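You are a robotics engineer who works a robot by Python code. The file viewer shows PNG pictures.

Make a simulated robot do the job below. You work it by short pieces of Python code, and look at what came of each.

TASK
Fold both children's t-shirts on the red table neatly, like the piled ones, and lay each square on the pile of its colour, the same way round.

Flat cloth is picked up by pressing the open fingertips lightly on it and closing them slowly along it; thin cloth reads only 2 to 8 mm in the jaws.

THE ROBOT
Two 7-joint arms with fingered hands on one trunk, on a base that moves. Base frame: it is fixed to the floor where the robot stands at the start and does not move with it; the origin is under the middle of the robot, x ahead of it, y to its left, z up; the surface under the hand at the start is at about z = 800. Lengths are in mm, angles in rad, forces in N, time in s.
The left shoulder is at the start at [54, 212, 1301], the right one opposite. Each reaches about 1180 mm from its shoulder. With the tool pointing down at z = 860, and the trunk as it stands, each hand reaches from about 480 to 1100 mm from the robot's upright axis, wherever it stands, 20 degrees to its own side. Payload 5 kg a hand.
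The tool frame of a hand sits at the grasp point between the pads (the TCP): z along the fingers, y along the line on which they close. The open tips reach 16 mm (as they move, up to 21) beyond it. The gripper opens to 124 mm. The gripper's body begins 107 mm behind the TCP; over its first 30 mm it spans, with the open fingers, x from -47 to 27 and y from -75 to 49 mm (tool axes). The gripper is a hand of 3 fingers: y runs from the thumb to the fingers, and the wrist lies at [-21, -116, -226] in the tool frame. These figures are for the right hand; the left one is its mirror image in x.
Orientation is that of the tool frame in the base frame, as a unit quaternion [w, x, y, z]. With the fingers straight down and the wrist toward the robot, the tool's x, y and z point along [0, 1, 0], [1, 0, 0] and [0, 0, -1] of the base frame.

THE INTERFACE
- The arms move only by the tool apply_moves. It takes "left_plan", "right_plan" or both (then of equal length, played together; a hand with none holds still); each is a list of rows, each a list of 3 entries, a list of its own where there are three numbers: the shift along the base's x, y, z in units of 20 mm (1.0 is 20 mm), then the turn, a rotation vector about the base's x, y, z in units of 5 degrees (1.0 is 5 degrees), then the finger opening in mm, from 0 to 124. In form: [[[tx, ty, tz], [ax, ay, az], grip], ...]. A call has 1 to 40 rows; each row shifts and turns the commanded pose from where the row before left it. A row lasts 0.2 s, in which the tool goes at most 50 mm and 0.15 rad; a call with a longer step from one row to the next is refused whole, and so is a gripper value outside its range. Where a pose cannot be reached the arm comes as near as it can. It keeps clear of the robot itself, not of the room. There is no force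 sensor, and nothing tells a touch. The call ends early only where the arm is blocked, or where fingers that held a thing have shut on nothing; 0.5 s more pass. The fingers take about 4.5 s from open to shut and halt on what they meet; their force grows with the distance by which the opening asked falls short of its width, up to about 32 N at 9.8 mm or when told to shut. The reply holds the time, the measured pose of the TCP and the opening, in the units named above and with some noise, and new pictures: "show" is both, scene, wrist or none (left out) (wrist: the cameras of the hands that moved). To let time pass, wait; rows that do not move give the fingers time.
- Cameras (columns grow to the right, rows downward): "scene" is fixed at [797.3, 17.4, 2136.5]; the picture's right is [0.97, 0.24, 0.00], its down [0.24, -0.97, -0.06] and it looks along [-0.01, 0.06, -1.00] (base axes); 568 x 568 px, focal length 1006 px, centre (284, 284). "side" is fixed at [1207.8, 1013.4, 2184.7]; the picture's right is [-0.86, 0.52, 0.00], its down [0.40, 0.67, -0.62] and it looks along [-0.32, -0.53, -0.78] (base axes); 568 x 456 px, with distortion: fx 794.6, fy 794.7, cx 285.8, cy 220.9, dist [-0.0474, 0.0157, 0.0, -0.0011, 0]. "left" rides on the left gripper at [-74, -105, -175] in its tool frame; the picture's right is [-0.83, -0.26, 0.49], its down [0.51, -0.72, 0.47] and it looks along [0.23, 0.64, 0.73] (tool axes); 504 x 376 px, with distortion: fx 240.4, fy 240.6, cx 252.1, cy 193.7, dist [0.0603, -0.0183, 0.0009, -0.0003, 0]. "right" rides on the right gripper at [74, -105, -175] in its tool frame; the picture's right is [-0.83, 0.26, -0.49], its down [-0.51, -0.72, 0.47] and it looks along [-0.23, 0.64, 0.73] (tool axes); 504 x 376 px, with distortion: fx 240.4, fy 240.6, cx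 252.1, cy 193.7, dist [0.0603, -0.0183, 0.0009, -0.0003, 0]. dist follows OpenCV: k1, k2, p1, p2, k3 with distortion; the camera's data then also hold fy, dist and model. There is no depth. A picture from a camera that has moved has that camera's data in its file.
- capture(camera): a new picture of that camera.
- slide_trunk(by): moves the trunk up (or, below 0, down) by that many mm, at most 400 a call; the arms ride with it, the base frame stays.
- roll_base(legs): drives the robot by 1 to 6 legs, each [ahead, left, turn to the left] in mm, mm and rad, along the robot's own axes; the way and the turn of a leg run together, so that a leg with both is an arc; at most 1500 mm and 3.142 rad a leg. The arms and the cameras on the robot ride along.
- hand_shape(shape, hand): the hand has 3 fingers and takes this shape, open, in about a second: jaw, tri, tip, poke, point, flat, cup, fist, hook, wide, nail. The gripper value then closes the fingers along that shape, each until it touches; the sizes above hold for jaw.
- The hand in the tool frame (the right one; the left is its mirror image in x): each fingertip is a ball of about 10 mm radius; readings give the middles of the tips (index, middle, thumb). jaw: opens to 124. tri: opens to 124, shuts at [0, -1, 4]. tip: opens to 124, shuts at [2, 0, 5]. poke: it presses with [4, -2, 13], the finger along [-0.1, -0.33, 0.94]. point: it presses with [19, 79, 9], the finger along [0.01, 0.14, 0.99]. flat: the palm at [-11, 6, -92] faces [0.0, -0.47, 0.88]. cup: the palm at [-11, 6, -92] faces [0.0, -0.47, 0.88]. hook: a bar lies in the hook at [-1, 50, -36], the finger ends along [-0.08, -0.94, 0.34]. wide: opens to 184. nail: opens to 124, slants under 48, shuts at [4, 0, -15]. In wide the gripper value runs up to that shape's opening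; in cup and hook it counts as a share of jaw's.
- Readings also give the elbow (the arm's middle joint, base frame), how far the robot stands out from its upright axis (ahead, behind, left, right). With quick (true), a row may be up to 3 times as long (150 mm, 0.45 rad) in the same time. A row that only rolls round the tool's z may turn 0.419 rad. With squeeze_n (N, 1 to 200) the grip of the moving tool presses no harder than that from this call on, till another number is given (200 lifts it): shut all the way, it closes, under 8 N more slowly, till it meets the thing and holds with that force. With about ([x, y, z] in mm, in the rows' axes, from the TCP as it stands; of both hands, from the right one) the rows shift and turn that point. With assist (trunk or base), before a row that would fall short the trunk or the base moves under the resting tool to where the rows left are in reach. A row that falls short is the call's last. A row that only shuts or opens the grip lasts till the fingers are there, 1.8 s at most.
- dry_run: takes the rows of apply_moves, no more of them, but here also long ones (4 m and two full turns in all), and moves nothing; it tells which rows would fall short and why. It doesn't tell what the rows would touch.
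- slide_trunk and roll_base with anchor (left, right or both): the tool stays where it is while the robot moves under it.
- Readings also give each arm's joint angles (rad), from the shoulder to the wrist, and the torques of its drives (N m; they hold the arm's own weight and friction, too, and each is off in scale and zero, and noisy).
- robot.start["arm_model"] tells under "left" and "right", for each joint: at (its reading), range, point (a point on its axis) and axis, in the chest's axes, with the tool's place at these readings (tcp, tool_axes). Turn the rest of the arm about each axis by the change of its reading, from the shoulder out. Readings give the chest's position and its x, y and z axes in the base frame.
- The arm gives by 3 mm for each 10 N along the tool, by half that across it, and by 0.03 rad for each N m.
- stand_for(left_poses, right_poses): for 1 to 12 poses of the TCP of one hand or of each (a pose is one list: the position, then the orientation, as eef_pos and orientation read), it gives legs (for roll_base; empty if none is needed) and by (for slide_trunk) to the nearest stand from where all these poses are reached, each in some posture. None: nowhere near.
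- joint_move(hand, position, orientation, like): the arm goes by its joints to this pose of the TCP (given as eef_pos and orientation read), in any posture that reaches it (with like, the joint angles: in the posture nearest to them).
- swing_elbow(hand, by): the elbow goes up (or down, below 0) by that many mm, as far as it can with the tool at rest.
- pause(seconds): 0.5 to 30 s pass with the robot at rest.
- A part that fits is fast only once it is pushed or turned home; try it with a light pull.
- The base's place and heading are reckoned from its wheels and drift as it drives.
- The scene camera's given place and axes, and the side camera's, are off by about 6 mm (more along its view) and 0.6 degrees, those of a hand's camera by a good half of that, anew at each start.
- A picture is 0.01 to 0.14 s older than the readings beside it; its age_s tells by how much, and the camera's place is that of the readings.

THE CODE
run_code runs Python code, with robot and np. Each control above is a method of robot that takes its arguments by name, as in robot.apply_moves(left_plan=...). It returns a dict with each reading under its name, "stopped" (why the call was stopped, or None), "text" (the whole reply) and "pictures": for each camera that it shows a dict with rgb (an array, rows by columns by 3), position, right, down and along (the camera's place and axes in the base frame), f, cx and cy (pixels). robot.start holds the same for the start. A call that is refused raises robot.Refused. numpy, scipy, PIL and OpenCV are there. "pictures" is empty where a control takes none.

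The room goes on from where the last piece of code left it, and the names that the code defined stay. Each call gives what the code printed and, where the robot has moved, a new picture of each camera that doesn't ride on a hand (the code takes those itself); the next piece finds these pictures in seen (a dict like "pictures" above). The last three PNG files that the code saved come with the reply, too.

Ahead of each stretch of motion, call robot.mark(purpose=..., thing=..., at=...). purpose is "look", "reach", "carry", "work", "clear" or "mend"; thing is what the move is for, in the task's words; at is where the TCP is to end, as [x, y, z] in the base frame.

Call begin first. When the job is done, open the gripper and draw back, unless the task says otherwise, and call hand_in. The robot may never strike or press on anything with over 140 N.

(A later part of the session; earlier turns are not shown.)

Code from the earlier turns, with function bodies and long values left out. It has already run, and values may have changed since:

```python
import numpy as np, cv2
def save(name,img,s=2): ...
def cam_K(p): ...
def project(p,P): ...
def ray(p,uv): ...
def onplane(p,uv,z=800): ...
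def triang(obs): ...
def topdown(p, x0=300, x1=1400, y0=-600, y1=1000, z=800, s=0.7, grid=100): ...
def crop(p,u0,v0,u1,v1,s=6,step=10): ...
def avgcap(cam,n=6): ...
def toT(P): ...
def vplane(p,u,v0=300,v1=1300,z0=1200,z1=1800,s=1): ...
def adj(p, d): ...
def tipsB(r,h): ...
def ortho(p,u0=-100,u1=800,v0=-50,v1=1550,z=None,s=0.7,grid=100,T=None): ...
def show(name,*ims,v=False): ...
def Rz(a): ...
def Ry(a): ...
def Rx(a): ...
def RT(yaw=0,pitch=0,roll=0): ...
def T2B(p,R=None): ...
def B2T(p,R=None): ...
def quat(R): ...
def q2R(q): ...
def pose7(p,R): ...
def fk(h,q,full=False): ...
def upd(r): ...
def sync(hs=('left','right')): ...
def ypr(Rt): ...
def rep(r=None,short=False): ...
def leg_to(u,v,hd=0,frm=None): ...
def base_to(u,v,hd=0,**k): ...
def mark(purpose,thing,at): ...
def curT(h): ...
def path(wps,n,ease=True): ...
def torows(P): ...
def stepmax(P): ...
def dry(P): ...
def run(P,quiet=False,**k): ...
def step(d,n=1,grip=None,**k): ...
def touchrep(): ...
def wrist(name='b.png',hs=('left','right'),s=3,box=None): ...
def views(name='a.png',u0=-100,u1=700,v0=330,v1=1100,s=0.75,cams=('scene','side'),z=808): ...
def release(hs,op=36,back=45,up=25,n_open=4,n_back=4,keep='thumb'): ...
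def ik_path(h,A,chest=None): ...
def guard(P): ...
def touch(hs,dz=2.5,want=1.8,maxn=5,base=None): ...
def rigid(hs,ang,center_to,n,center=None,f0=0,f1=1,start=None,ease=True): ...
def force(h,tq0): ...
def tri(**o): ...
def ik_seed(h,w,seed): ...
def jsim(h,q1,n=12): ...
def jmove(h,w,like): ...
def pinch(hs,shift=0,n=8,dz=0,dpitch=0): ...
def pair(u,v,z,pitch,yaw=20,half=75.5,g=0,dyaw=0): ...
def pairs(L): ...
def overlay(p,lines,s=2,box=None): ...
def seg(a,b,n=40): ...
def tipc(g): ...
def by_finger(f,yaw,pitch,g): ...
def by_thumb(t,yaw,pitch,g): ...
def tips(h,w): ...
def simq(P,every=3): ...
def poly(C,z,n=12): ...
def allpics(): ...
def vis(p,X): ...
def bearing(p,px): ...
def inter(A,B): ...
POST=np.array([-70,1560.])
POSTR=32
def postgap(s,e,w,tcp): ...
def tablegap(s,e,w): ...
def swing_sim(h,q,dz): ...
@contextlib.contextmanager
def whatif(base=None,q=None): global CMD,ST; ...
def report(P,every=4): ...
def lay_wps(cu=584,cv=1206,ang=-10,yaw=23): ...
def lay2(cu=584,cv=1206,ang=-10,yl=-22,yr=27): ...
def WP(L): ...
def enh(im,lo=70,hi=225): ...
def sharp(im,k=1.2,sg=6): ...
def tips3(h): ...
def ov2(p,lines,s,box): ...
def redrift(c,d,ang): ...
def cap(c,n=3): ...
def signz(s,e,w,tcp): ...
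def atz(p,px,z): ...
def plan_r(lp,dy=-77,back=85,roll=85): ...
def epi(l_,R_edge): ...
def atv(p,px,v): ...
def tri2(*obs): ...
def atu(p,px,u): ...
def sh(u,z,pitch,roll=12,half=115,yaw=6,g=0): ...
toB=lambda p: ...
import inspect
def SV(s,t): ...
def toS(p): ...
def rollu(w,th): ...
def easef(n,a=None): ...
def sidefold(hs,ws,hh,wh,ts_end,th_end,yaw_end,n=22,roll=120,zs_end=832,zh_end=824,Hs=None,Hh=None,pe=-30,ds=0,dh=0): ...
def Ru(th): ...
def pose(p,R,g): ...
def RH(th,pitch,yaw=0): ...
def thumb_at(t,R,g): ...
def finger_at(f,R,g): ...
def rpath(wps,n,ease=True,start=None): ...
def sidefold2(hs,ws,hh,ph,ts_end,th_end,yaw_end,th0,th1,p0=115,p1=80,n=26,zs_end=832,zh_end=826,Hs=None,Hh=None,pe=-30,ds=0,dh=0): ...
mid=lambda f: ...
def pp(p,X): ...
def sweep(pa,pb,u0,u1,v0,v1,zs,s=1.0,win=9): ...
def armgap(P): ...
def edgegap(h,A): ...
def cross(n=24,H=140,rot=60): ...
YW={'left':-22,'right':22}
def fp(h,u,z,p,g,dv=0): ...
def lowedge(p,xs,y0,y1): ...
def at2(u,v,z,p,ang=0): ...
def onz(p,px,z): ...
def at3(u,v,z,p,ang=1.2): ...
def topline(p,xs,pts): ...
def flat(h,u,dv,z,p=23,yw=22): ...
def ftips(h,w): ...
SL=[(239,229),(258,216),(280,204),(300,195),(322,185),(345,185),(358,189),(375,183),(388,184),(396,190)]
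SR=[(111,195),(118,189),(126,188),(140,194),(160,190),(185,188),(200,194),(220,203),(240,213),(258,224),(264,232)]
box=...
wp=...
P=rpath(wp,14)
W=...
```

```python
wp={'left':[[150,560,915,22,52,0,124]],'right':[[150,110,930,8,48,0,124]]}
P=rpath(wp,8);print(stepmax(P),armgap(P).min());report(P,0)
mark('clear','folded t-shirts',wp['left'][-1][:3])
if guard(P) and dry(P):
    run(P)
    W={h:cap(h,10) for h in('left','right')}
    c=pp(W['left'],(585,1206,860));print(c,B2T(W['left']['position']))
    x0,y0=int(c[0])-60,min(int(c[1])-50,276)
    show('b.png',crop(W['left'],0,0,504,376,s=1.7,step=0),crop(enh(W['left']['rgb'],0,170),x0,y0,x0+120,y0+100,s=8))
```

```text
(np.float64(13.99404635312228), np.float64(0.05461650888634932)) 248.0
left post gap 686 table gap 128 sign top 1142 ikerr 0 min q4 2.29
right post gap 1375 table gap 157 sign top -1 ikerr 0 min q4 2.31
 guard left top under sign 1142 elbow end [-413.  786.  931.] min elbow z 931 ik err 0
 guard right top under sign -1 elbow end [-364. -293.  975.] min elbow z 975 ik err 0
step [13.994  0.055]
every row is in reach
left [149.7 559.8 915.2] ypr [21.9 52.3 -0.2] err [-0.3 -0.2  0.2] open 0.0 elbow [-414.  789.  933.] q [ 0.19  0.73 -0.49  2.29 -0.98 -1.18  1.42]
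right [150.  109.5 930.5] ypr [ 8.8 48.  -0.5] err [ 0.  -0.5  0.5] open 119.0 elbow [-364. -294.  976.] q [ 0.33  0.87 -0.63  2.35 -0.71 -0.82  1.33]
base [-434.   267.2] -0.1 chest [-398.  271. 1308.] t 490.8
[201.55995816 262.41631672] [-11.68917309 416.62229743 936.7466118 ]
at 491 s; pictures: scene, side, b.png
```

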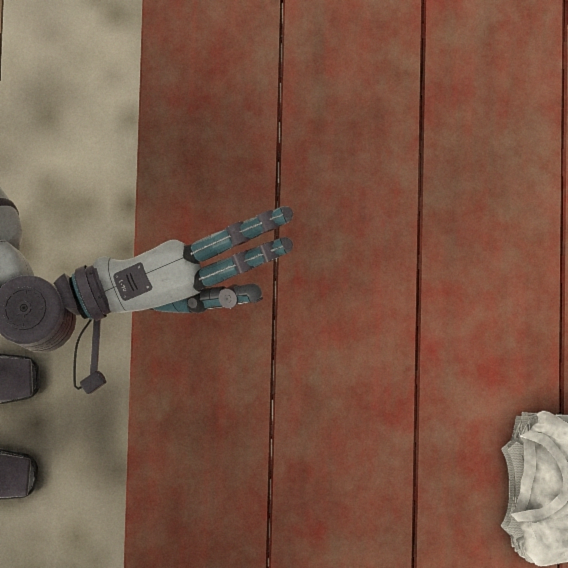

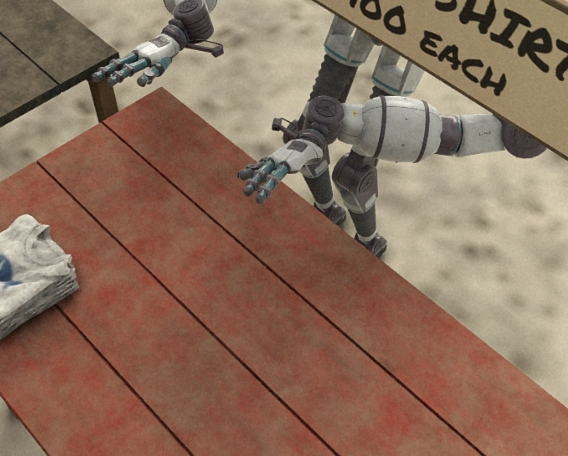

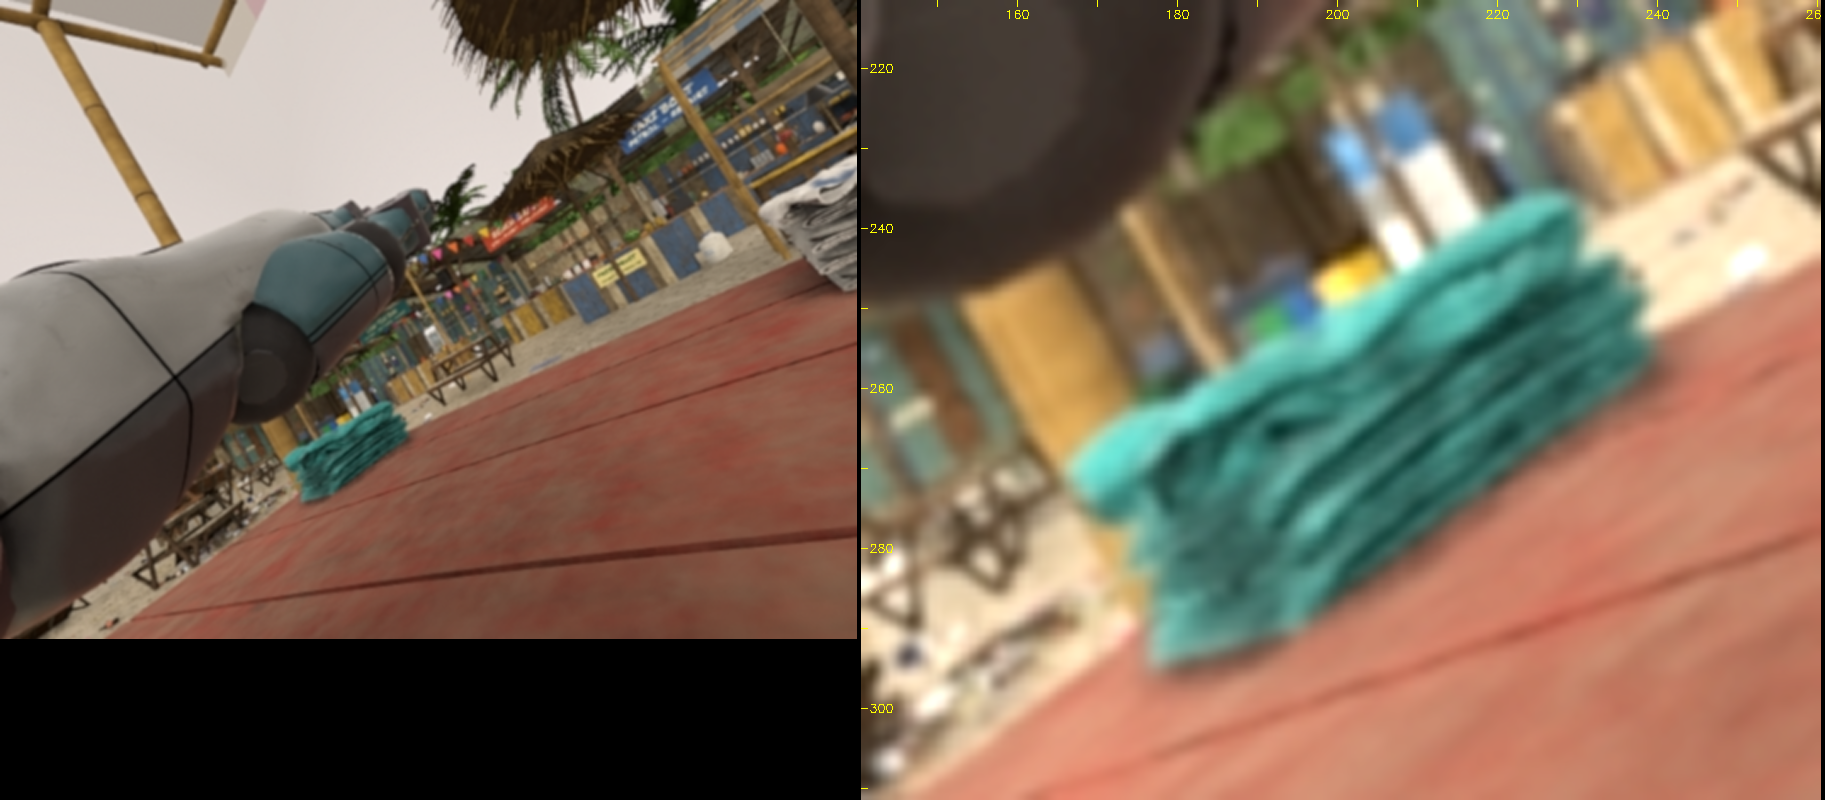

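```python
p=W['left'];o=B2T(p['position'])
def atdist(px,r):
    d=B2T(p['position']+ray(p,px)[0])-o;return np.round(o+d*r/np.hypot(*d[:2]))
for n,px in [('base far',(239,257)),('base near right',(196,289)),('base near left',(177,295))]:
    X=onz(p,px,802);print(n,X,np.hypot(*(X[:2]-o[:2])).round())
cs={'far right':(675,1095),'near right':(470,1135),'near left':(500,1310),'mid':(585,1206)}
for n,px,r in [('pile top far',(235,244),965),('top far',(226,236),965),('top mid',(200,250),970),('top mid2',(185,259),930),('top near left',(173,264),1000),('pile top near right',(191,274),865)]:
    print(n,atdist(px,r),atdist(px,r-80),atdist(px,r+80))
```

```text
base far [ 674.6 1107.4  802. ] 974.0
base near right [ 481.7 1163.3  802. ] 895.0
base near left [ 504.4 1321.4  802. ] 1042.0
pile top far [ 677. 1093.  854.] [ 620. 1037.  861.] [ 734. 1149.  847.]
top far [ 666. 1103.  899.] [ 610. 1047.  902.] [ 722. 1160.  896.]
top mid [ 587. 1180.  905.] [ 537. 1117.  907.] [ 636. 1243.  902.]
top mid2 [ 514. 1184.  906.] [ 469. 1118.  909.] [ 559. 1250.  904.]
top near left [ 516. 1266.  912.] [ 474. 1198.  914.] [ 558. 1334.  910.]
pile top near right [ 472. 1134.  856.] [ 428. 1067.  864.] [ 517. 1200.  849.]
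at 491 s; pictures: none, as the robot has not moved
```

```python
TC=np.array([584,1206.]);TA=-10
FT={'left':np.array([[-15.5,119.5,-30.5],[14.8,131.5,-24.4],[-51,69.5,-57]]),'right':np.array([[15.6,118.6,-30.2],[-15,131,-24],[51.4,69.4,-57.5]])}
def flatT(h,s,t,z,p=23,yw=0,c=None,a=None):
    c=TC if c is None else c;a=TA if a is None else a
    R=RT(a+yw,p,0);xy=c+(Rz(a)@[s,t,0])[:2]
    return pose(np.array([*xy,z])-R@FT[h][:2].mean(0),R,124)
print(POST,POSTR)
for base in [(-434,1040,0),(-434,1100,0),(-440,1100,-8),(-440,1160,-10)]:
    with whatif(base=base):
        print('BASE',base)
        P=rpath({'left':[flatT('left',-20,60,990,30,-18),flatT('left',85,49,930,23,-22),flatT('left',85,49,878,23,-22),flatT('left',40,49,925,23,-22),flatT('left',-30,52,880,23,-22)],
                 'right':[flatT('right',-20,-60,990,30,18),flatT('right',85,-49,930,23,22),flatT('right',85,-49,878,23,22),flatT('right',40,-49,925,23,22),flatT('right',-30,-52,880,23,22)]},36)
        report(P,0);print(armgap(P).min())
for base in [(-434,1040,0),(-440,1080,8)]:
    with whatif(base=base):
        print('ONE',base)
        P=rpath({'right':[flatT('right',-20,20,990,30,15),flatT('right',85,35,930,24,12),flatT('right',85,35,878,24,12),flatT('right',85,0,925,24,12),flatT('right',85,-45,878,24,12)]},36)
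        P['left']=np.repeat(curT('left')[None],36,0);report(P,0);print(armgap(P).min())
```

```text
[ -70. 1560.] 32
BASE (-434, 1040, 0)
left post gap -109 table gap 110 sign top -1 ikerr 0 min q4 0.67
right post gap 425 table gap 62 sign top 1140 ikerr 0 min q4 0.95
132.0
BASE (-434, 1100, 0)
left post gap -114 table gap 111 sign top -1 ikerr 0 min q4 0.74
right post gap 421 table gap 68 sign top 1139 ikerr 0 min q4 1.03
137.0
BASE (-440, 1100, -8)
left post gap -112 table gap 109 sign top -1 ikerr 0 min q4 0.87
right post gap 412 table gap 74 sign top 1138 ikerr 0 min q4 0.83
126.0
BASE (-440, 1160, -10)
left post gap -111 table gap 109 sign top -1 ikerr 0 min q4 0.94
right post gap 405 table gap 81 sign top 1138 ikerr 0 min q4 0.85
136.0
ONE (-434, 1040, 0)
right post gap 353 table gap 57 sign top 1163 ikerr 0 min q4 0.59
left post gap 116 table gap 128 sign top -1 ikerr 0 min q4 2.29
101.0
ONE (-440, 1080, 8)
right post gap 358 table gap 55 sign top 1150 ikerr 0 min q4 0.89
left post gap 77 table gap 151 sign top -1 ikerr 0 min q4 2.29
174.0
at 491 s; pictures: none, as the robot has not moved
```

```python
B=(-442,1062,9)
with whatif(base=B):
    P=rpath({'right':[flatT('right',-20,10,990,30,10),flatT('right',88,27,930,25,6),flatT('right',88,27,878,25,6),flatT('right',88,0,925,25,6),flatT('right',88,-48,878,25,6)]},36)
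    P['left']=np.repeat(curT('left')[None],36,0);report(P,0);print(armgap(P).min(),np.round([curT(h) for h in YW]))
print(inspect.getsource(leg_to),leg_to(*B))
# clearance along the way (arc from turning while stepping)
for f in (0.25,0.5,0.75,0.9):
    with whatif(base=(-434-8*f+17*4*f*(1-f),267+(B[1]-267)*f,9*f)):
        report({h:curT(h)[None] for h in YW},0)
```

```text
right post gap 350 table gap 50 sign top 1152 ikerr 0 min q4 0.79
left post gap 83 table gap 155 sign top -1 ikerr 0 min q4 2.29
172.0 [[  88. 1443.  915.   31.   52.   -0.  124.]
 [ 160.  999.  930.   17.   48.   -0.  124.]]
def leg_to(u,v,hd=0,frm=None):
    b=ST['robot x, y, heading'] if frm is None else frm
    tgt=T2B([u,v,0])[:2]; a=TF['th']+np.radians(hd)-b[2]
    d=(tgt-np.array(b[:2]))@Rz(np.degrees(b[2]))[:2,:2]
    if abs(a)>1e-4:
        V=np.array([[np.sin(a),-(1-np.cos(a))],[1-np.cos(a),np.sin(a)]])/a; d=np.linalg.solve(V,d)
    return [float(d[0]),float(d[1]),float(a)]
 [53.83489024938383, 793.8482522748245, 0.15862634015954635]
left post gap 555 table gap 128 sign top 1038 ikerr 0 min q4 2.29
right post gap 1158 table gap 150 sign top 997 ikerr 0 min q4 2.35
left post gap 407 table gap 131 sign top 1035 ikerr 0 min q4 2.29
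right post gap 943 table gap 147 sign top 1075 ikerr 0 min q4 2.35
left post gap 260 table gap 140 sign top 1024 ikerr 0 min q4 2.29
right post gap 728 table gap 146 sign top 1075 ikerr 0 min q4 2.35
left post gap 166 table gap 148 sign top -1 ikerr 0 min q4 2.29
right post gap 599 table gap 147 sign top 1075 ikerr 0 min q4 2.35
at 491 s; pictures: none, as the robot has not moved
```

```python
mark('reach','folded teal t-shirt',flatT('right',88,27,878,25,6)[:3])
base_to(*B)
W=wrist('b.png',box=(0,0,504,376),s=1.9)
show('a.png',*[ortho(W[h],400,800,1020,1400,z=z,s=1.5,grid=50) for h,z in(('left',802),('right',802),('right',895))])
```

```text
left [  89.5 1440.8  914.8] ypr [30.8 52.3 -0.2] err [0. 0. 0.] open 0.0 elbow [-502. 1580.  933.] q [ 0.19  0.73 -0.49  2.29 -0.98 -1.18  1.42]
right [158.6 996.  930.7] ypr [17.8 48.  -0.6] err [0. 0. 0.] open 119.0 elbow [-287.  517.  976.] q [ 0.33  0.87 -0.63  2.35 -0.71 -0.82  1.33]
base [-440.4 1063.6] 8.8 chest [-408. 1071. 1307.] t 498.1
at 498 s; pictures: scene, side, b.png, a.png
```

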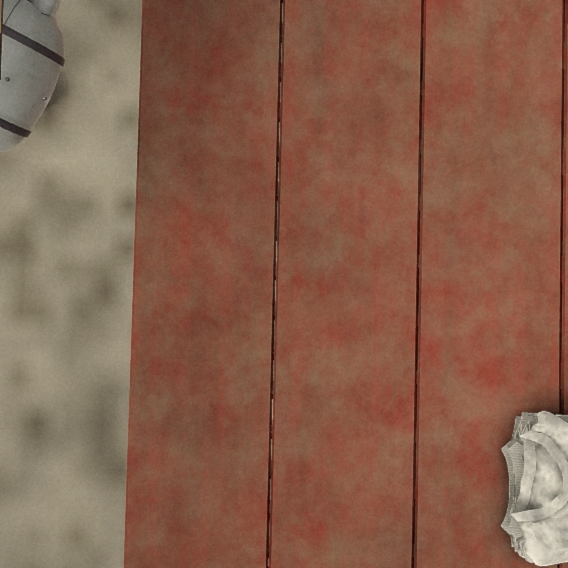

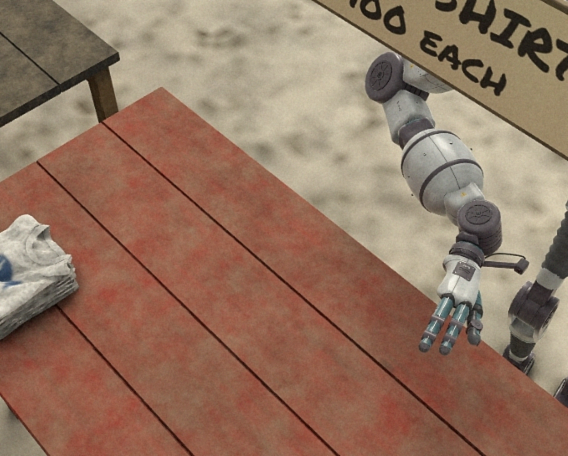

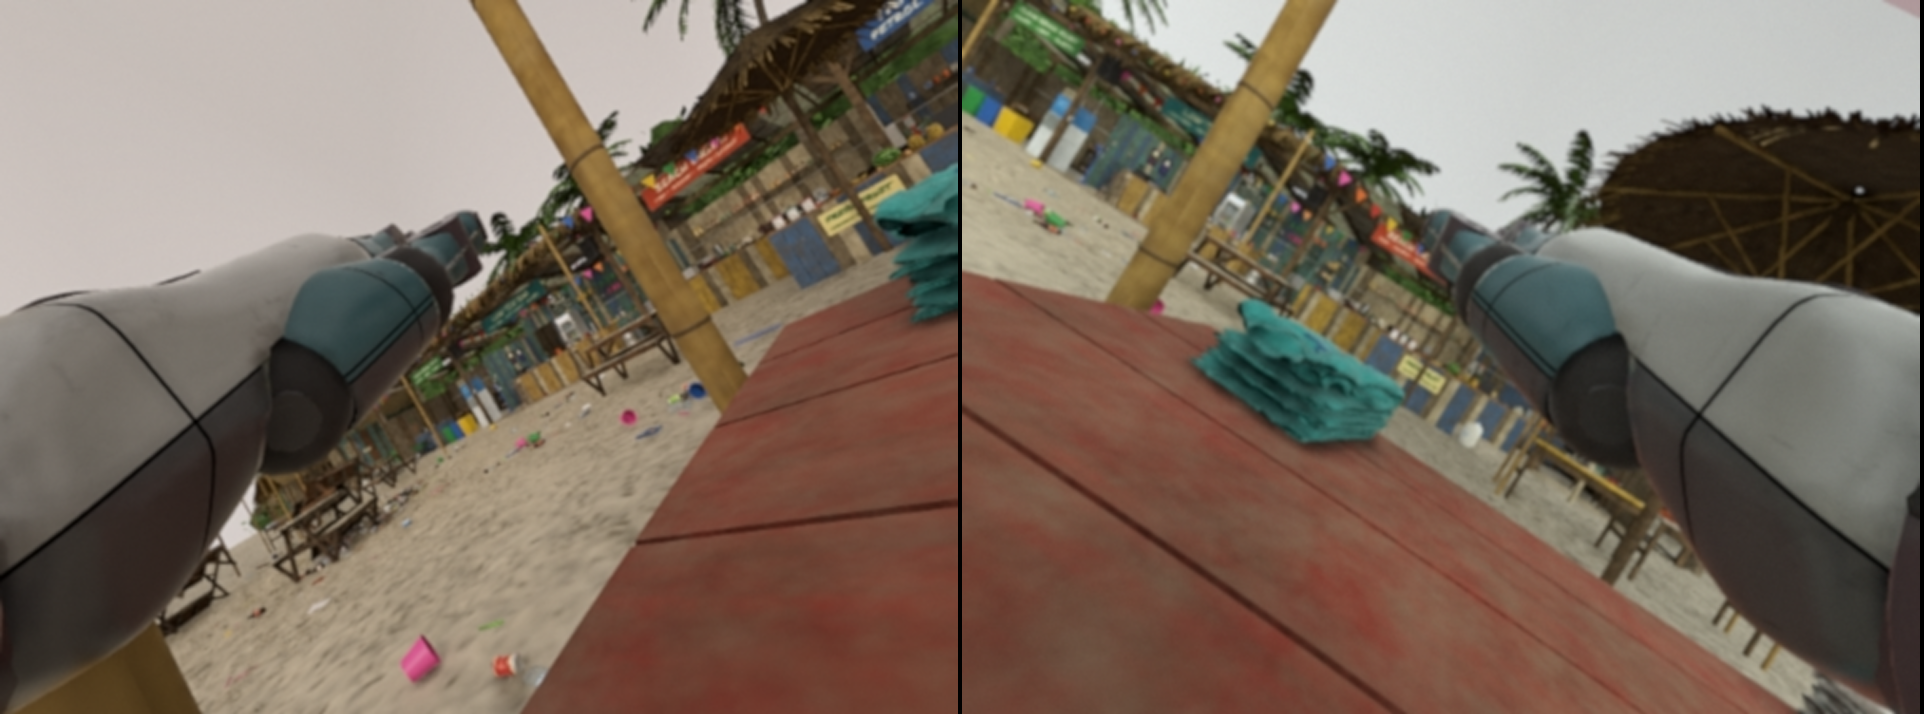

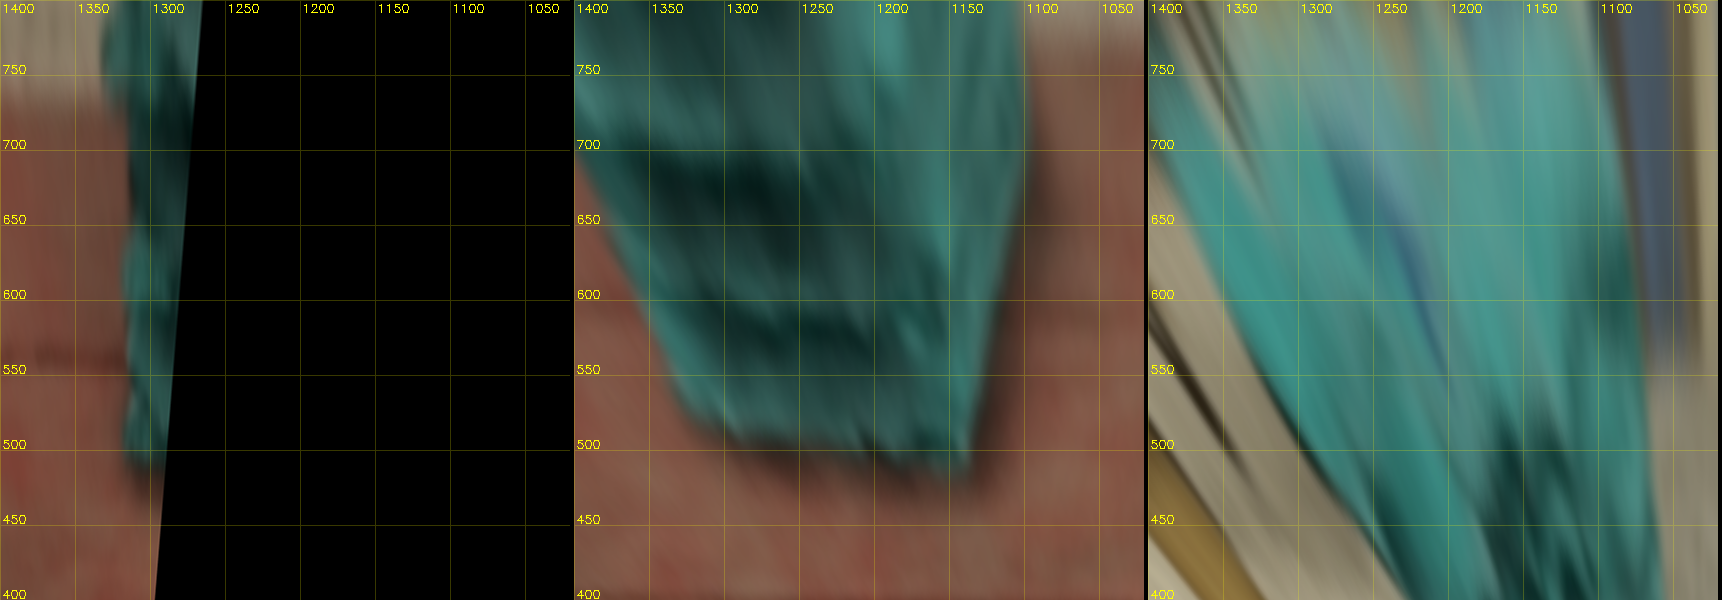

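```python
rep()
W=wrist('b.png',box=(0,0,504,376),s=1.9)
```

```text
left [  89.5 1440.8  914.8] ypr [30.8 52.3 -0.2] err [0. 0. 0.] open 0.0 elbow [-502. 1580.  933.] q [ 0.19  0.73 -0.49  2.29 -0.98 -1.18  1.42]
right [158.6 996.  930.7] ypr [17.8 48.  -0.6] err [0. 0. 0.] open 119.0 elbow [-287.  517.  976.] q [ 0.33  0.87 -0.63  2.35 -0.71 -0.82  1.33]
base [-440.4 1063.6] 8.8 chest [-408. 1071. 1307.] t 498.1
at 498 s; pictures: b.png
```

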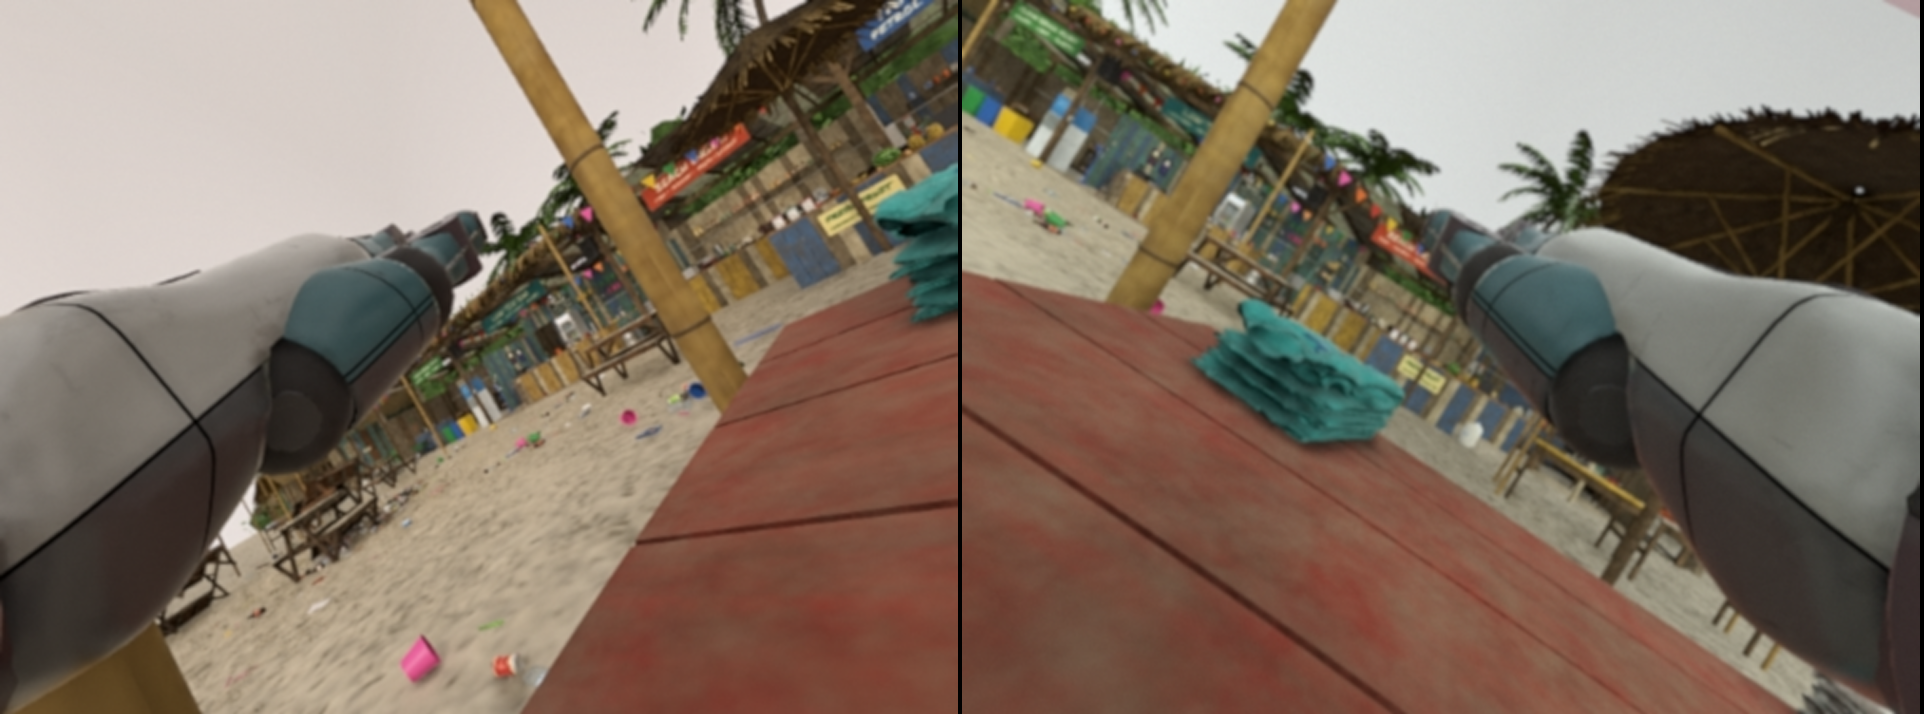

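```python
R_=cap('right',6)
show('b.png',crop(R_,110,140,250,250,s=9,step=0))
wps=[flatT('right',-20,10,990,30,10), flatT('right',88,27,930,25,6)]
print(np.round(wps))
P=rpath({'right':wps},20)
print(stepmax(P) if 'stepmax' in globals() else '')
guard(P); 
try:
    report(P,0)
except Exception as e: print(e)
print(dry(P))
print(np.round(flatT('right',88,27,886,25,6)),np.round(flatT('right',88,-48,886,25,6)))
print(FT)
```

```text
[[ 472. 1219.  904.    0.   30.    0.  124.]
 [ 574. 1224.  853.   -4.   25.    0.  124.]]
(np.float64(33.4484751436434), np.float64(0.03235375062794809))
 guard right top under sign 1153 elbow end [  22.  946. 1017.] min elbow z 901 ik err 0
right post gap 350 table gap 51 sign top 1153 ikerr 0 min q4 0.89
step [3.3448e+01 3.2000e-02]
every row is in reach
True
[ 574. 1224.  809.   -4.   25.    0.  124.] [ 561. 1150.  809.   -4.   25.    0.  124.]
{'left': array([[-15.5, 119.5, -30.5],
       [ 14.8, 131.5, -24.4],
       [-51. ,  69.5, -57. ]]), 'right': array([[ 15.6, 118.6, -30.2],
       [-15. , 131. , -24. ],
       [ 51.4,  69.4, -57.5]])}
at 498 s; pictures: scene, side, b.png
```

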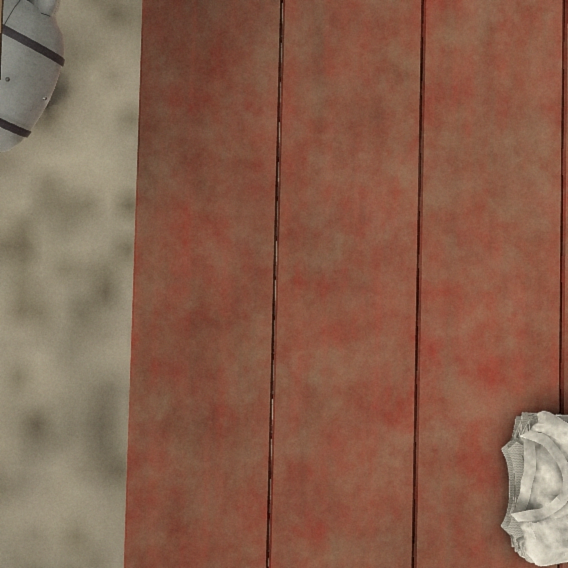

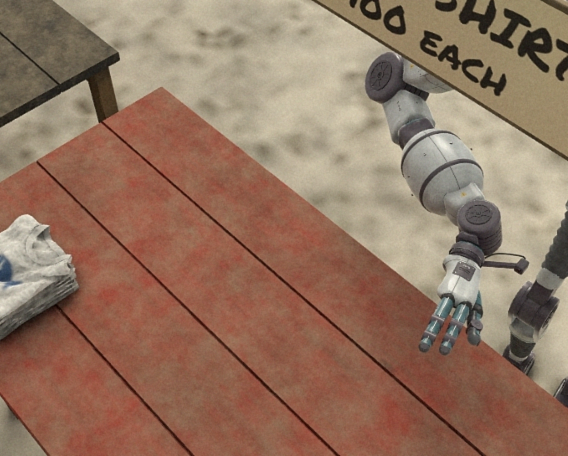

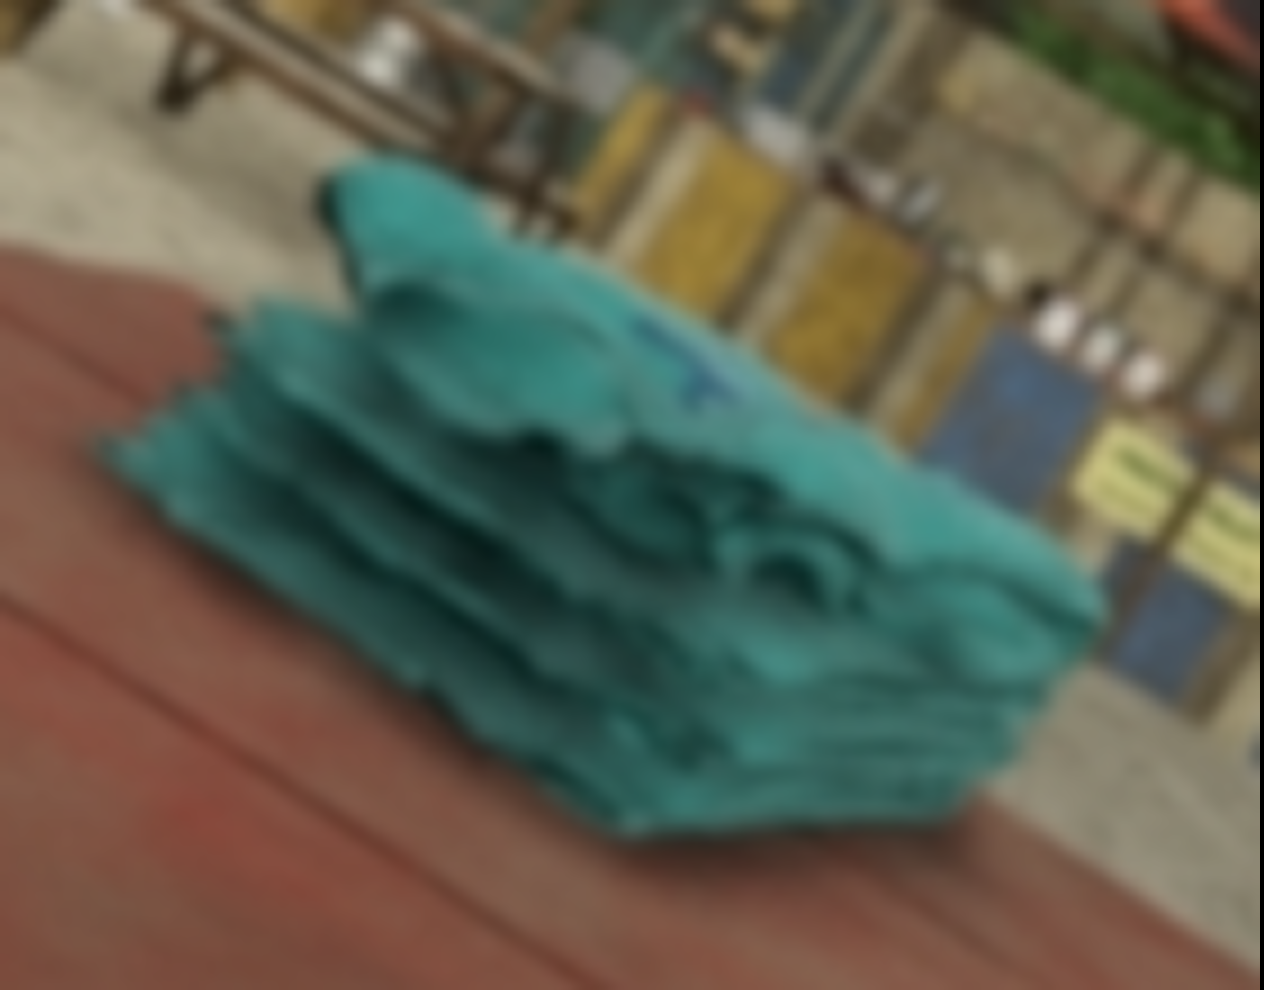

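```python
wps=[flatT('right',-20,10,990,30,10), flatT('right',88,27,940,25,6)]
P=rpath({'right':wps},18)
print(stepmax(P))
assert guard(P)
mark('reach','folded teal t-shirt',wps[-1][:3])
run(P)
print(np.round(tips3('right')))
W=wrist('b.png',box=(0,0,504,376),s=1.9)
```

```text
(np.float64(36.86320370249287), np.float64(0.03622723303263427))
 guard right top under sign 1154 elbow end [  24.  944. 1019.] min elbow z 900 ik err 0
left [  90.1 1440.   915.1] ypr [30.8 52.3 -0.2] err [ 0.6 -0.8  0.3] open 0.0 elbow [-500. 1580.  933.] q [ 0.19  0.73 -0.49  2.29 -0.98 -1.18  1.42]
right [ 574.8 1223.2  862.7] ypr [-3.8 25.1 -0.1] err [ 0.9 -0.9  0. ] open 119.0 elbow [  24.  943. 1018.] q [ 1.25  0.01 -0.73  0.91 -0.33 -0.93  1.05]
base [-440.2 1063.5] 8.8 chest [-407. 1070. 1307.] t 502.1
[[ 671. 1233.  940.]
 [ 682. 1201.  939.]
 [ 616. 1272.  945.]]
at 502 s; pictures: scene, side, b.png
```

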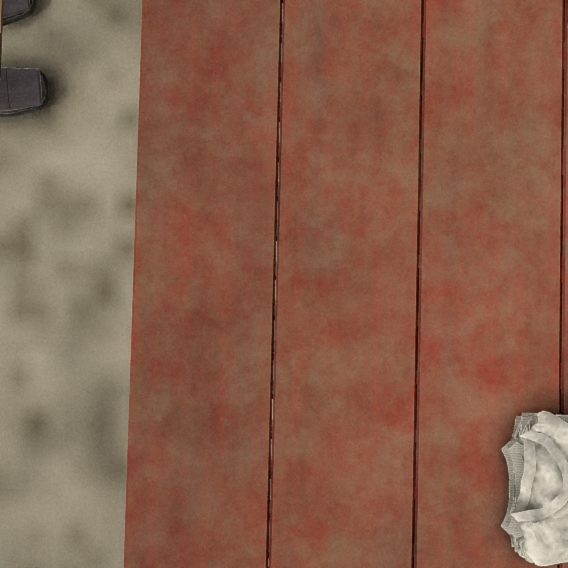

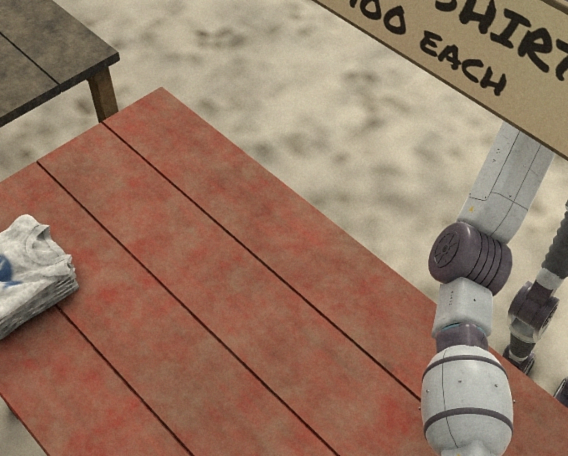

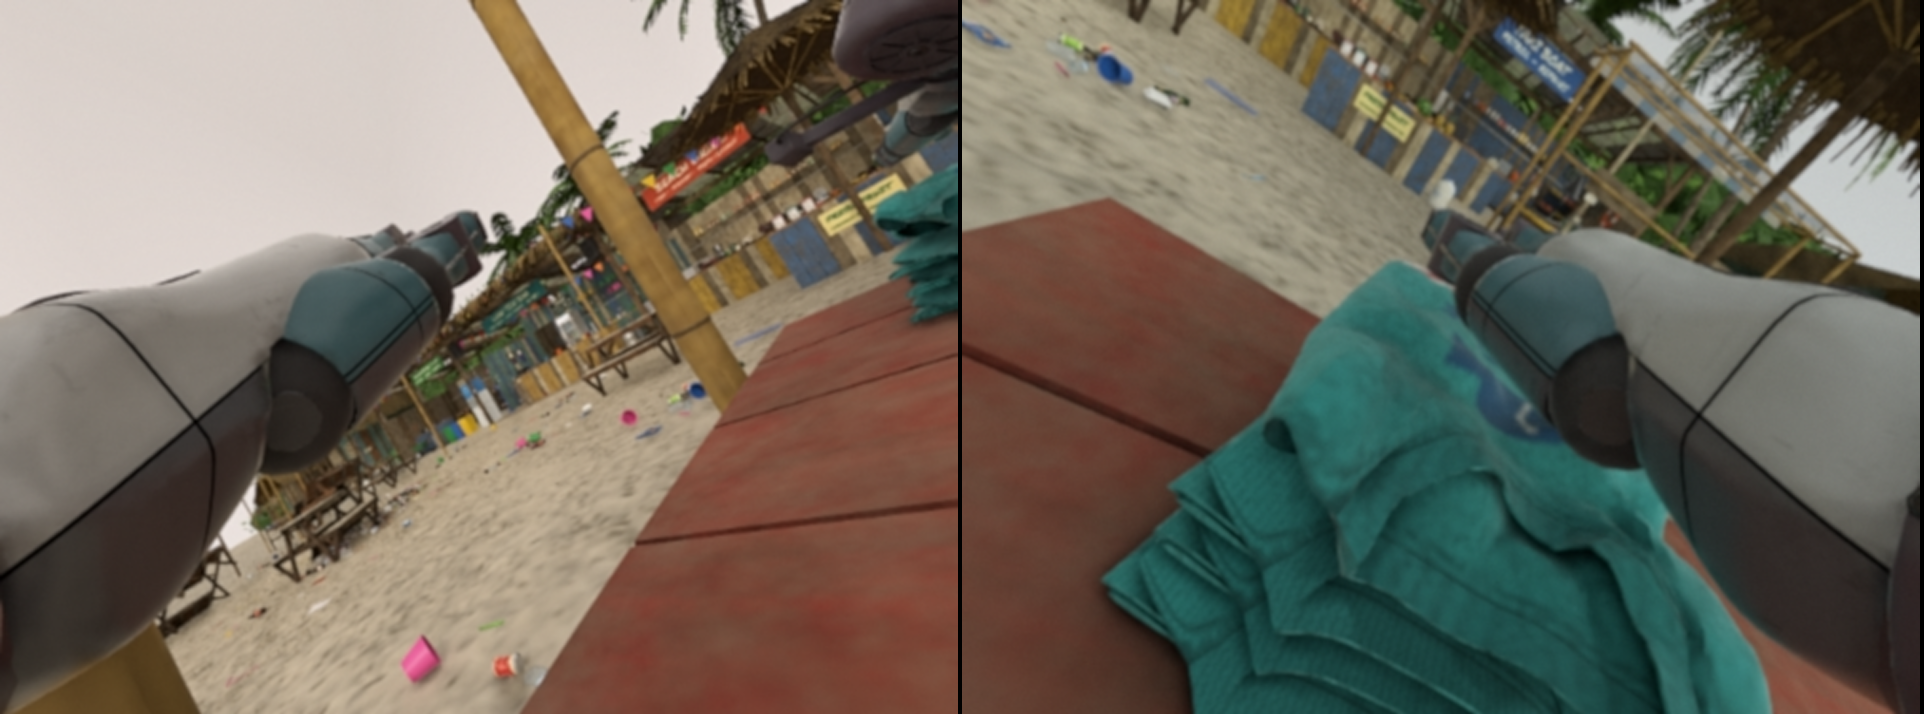

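```python
w=flatT('right',88,27,886,25,6)
mark('work','folded teal t-shirt',w[:3])
P=rpath({'right':[w]},6)
run(P,quiet=True); touchrep()
print(np.round(tips3('right')))
W=wrist('b.png',box=(0,0,504,376),s=1.9)
```

```text
l cmd z 914.8 err [ 0.4 -0.7  0.4] op 0.0 tips [[-16.0, 118.9, -30.4], [15.1, 131.6, -23.5], [-51.4, 69.1, -57.2]] tq [ 7.9 21.  11.2 15.  -2.2  0.6  0.2]
r cmd z 808.7 err [ 1.  -0.9  1.1] op 119.0 tips [[15.9, 119.0, -30.6], [-14.7, 130.8, -23.6], [51.8, 69.0, -58.3]] tq [49.5 -4.6  6.3 20.1 -1.3  0.5  0.3]
[[ 670. 1233.  888.]
 [ 682. 1201.  887.]
 [ 616. 1272.  892.]]
at 504 s; pictures: scene, side, b.png
```

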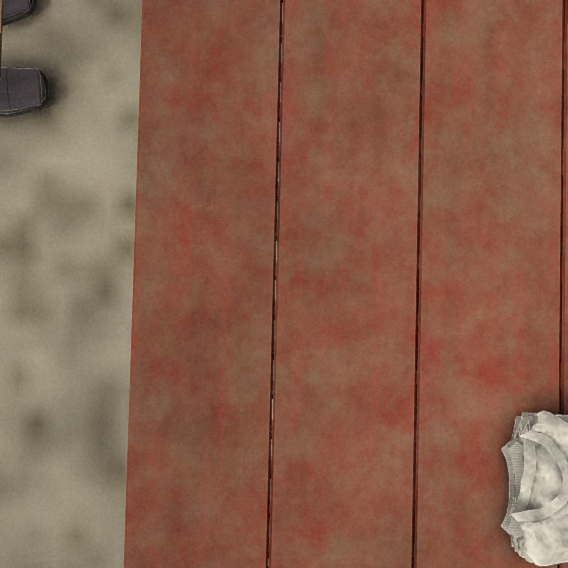

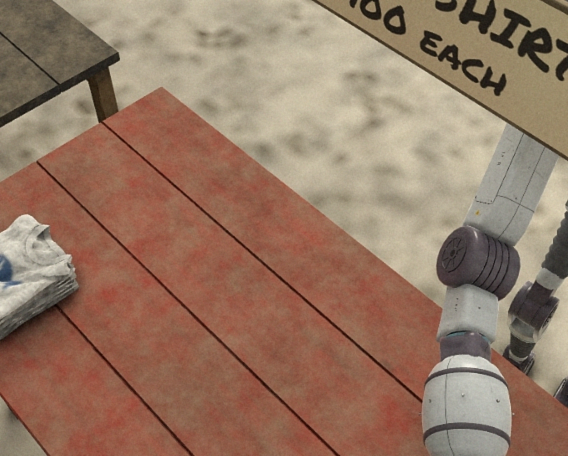

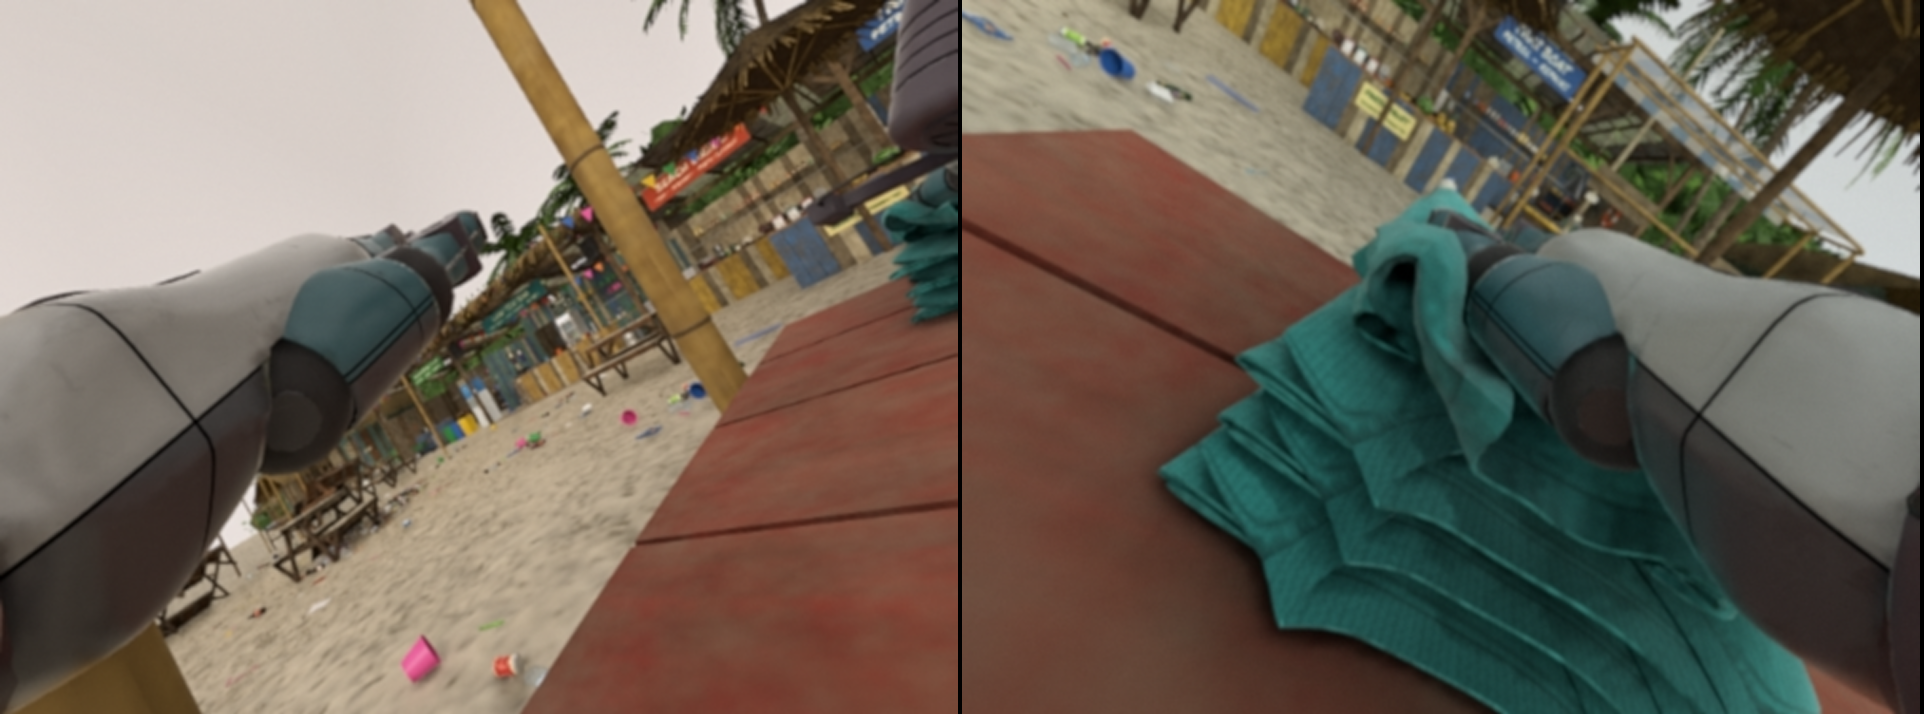

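```python
step({'right':(0,0,-6)},2); touchrep()
W1=cap('right')
w=flatT('right',88,27,940,25,6)
P=rpath({'right':[w]},6)
run(P,quiet=True)
W2=cap('right',4)
show('b.png',crop(W1,0,0,504,376,s=1.9,step=0),crop(W2,0,0,504,376,s=1.9,step=0))
L=cap('left',4)
show('c.png',crop(L,420,50,504,190,s=6,step=0))
```

```text
l cmd z 914.8 err [-0.1 -0.7  0.2] op 0.0 tips [[-16.0, 118.9, -30.4], [15.1, 131.6, -23.5], [-51.4, 69.1, -57.2]] tq [ 7.9 19.7 11.3 14.7 -2.2  0.4  0.2]
r cmd z 802.7 err [-0.1 -0.7  2.2] op 119.0 tips [[15.9, 119.0, -30.6], [-14.7, 130.8, -23.6], [51.8, 69.6, -59.1]] tq [46.2 -4.6  5.1 17.6 -0.9  0.1  0. ]
at 506 s; pictures: scene, side, b.png, c.png
```

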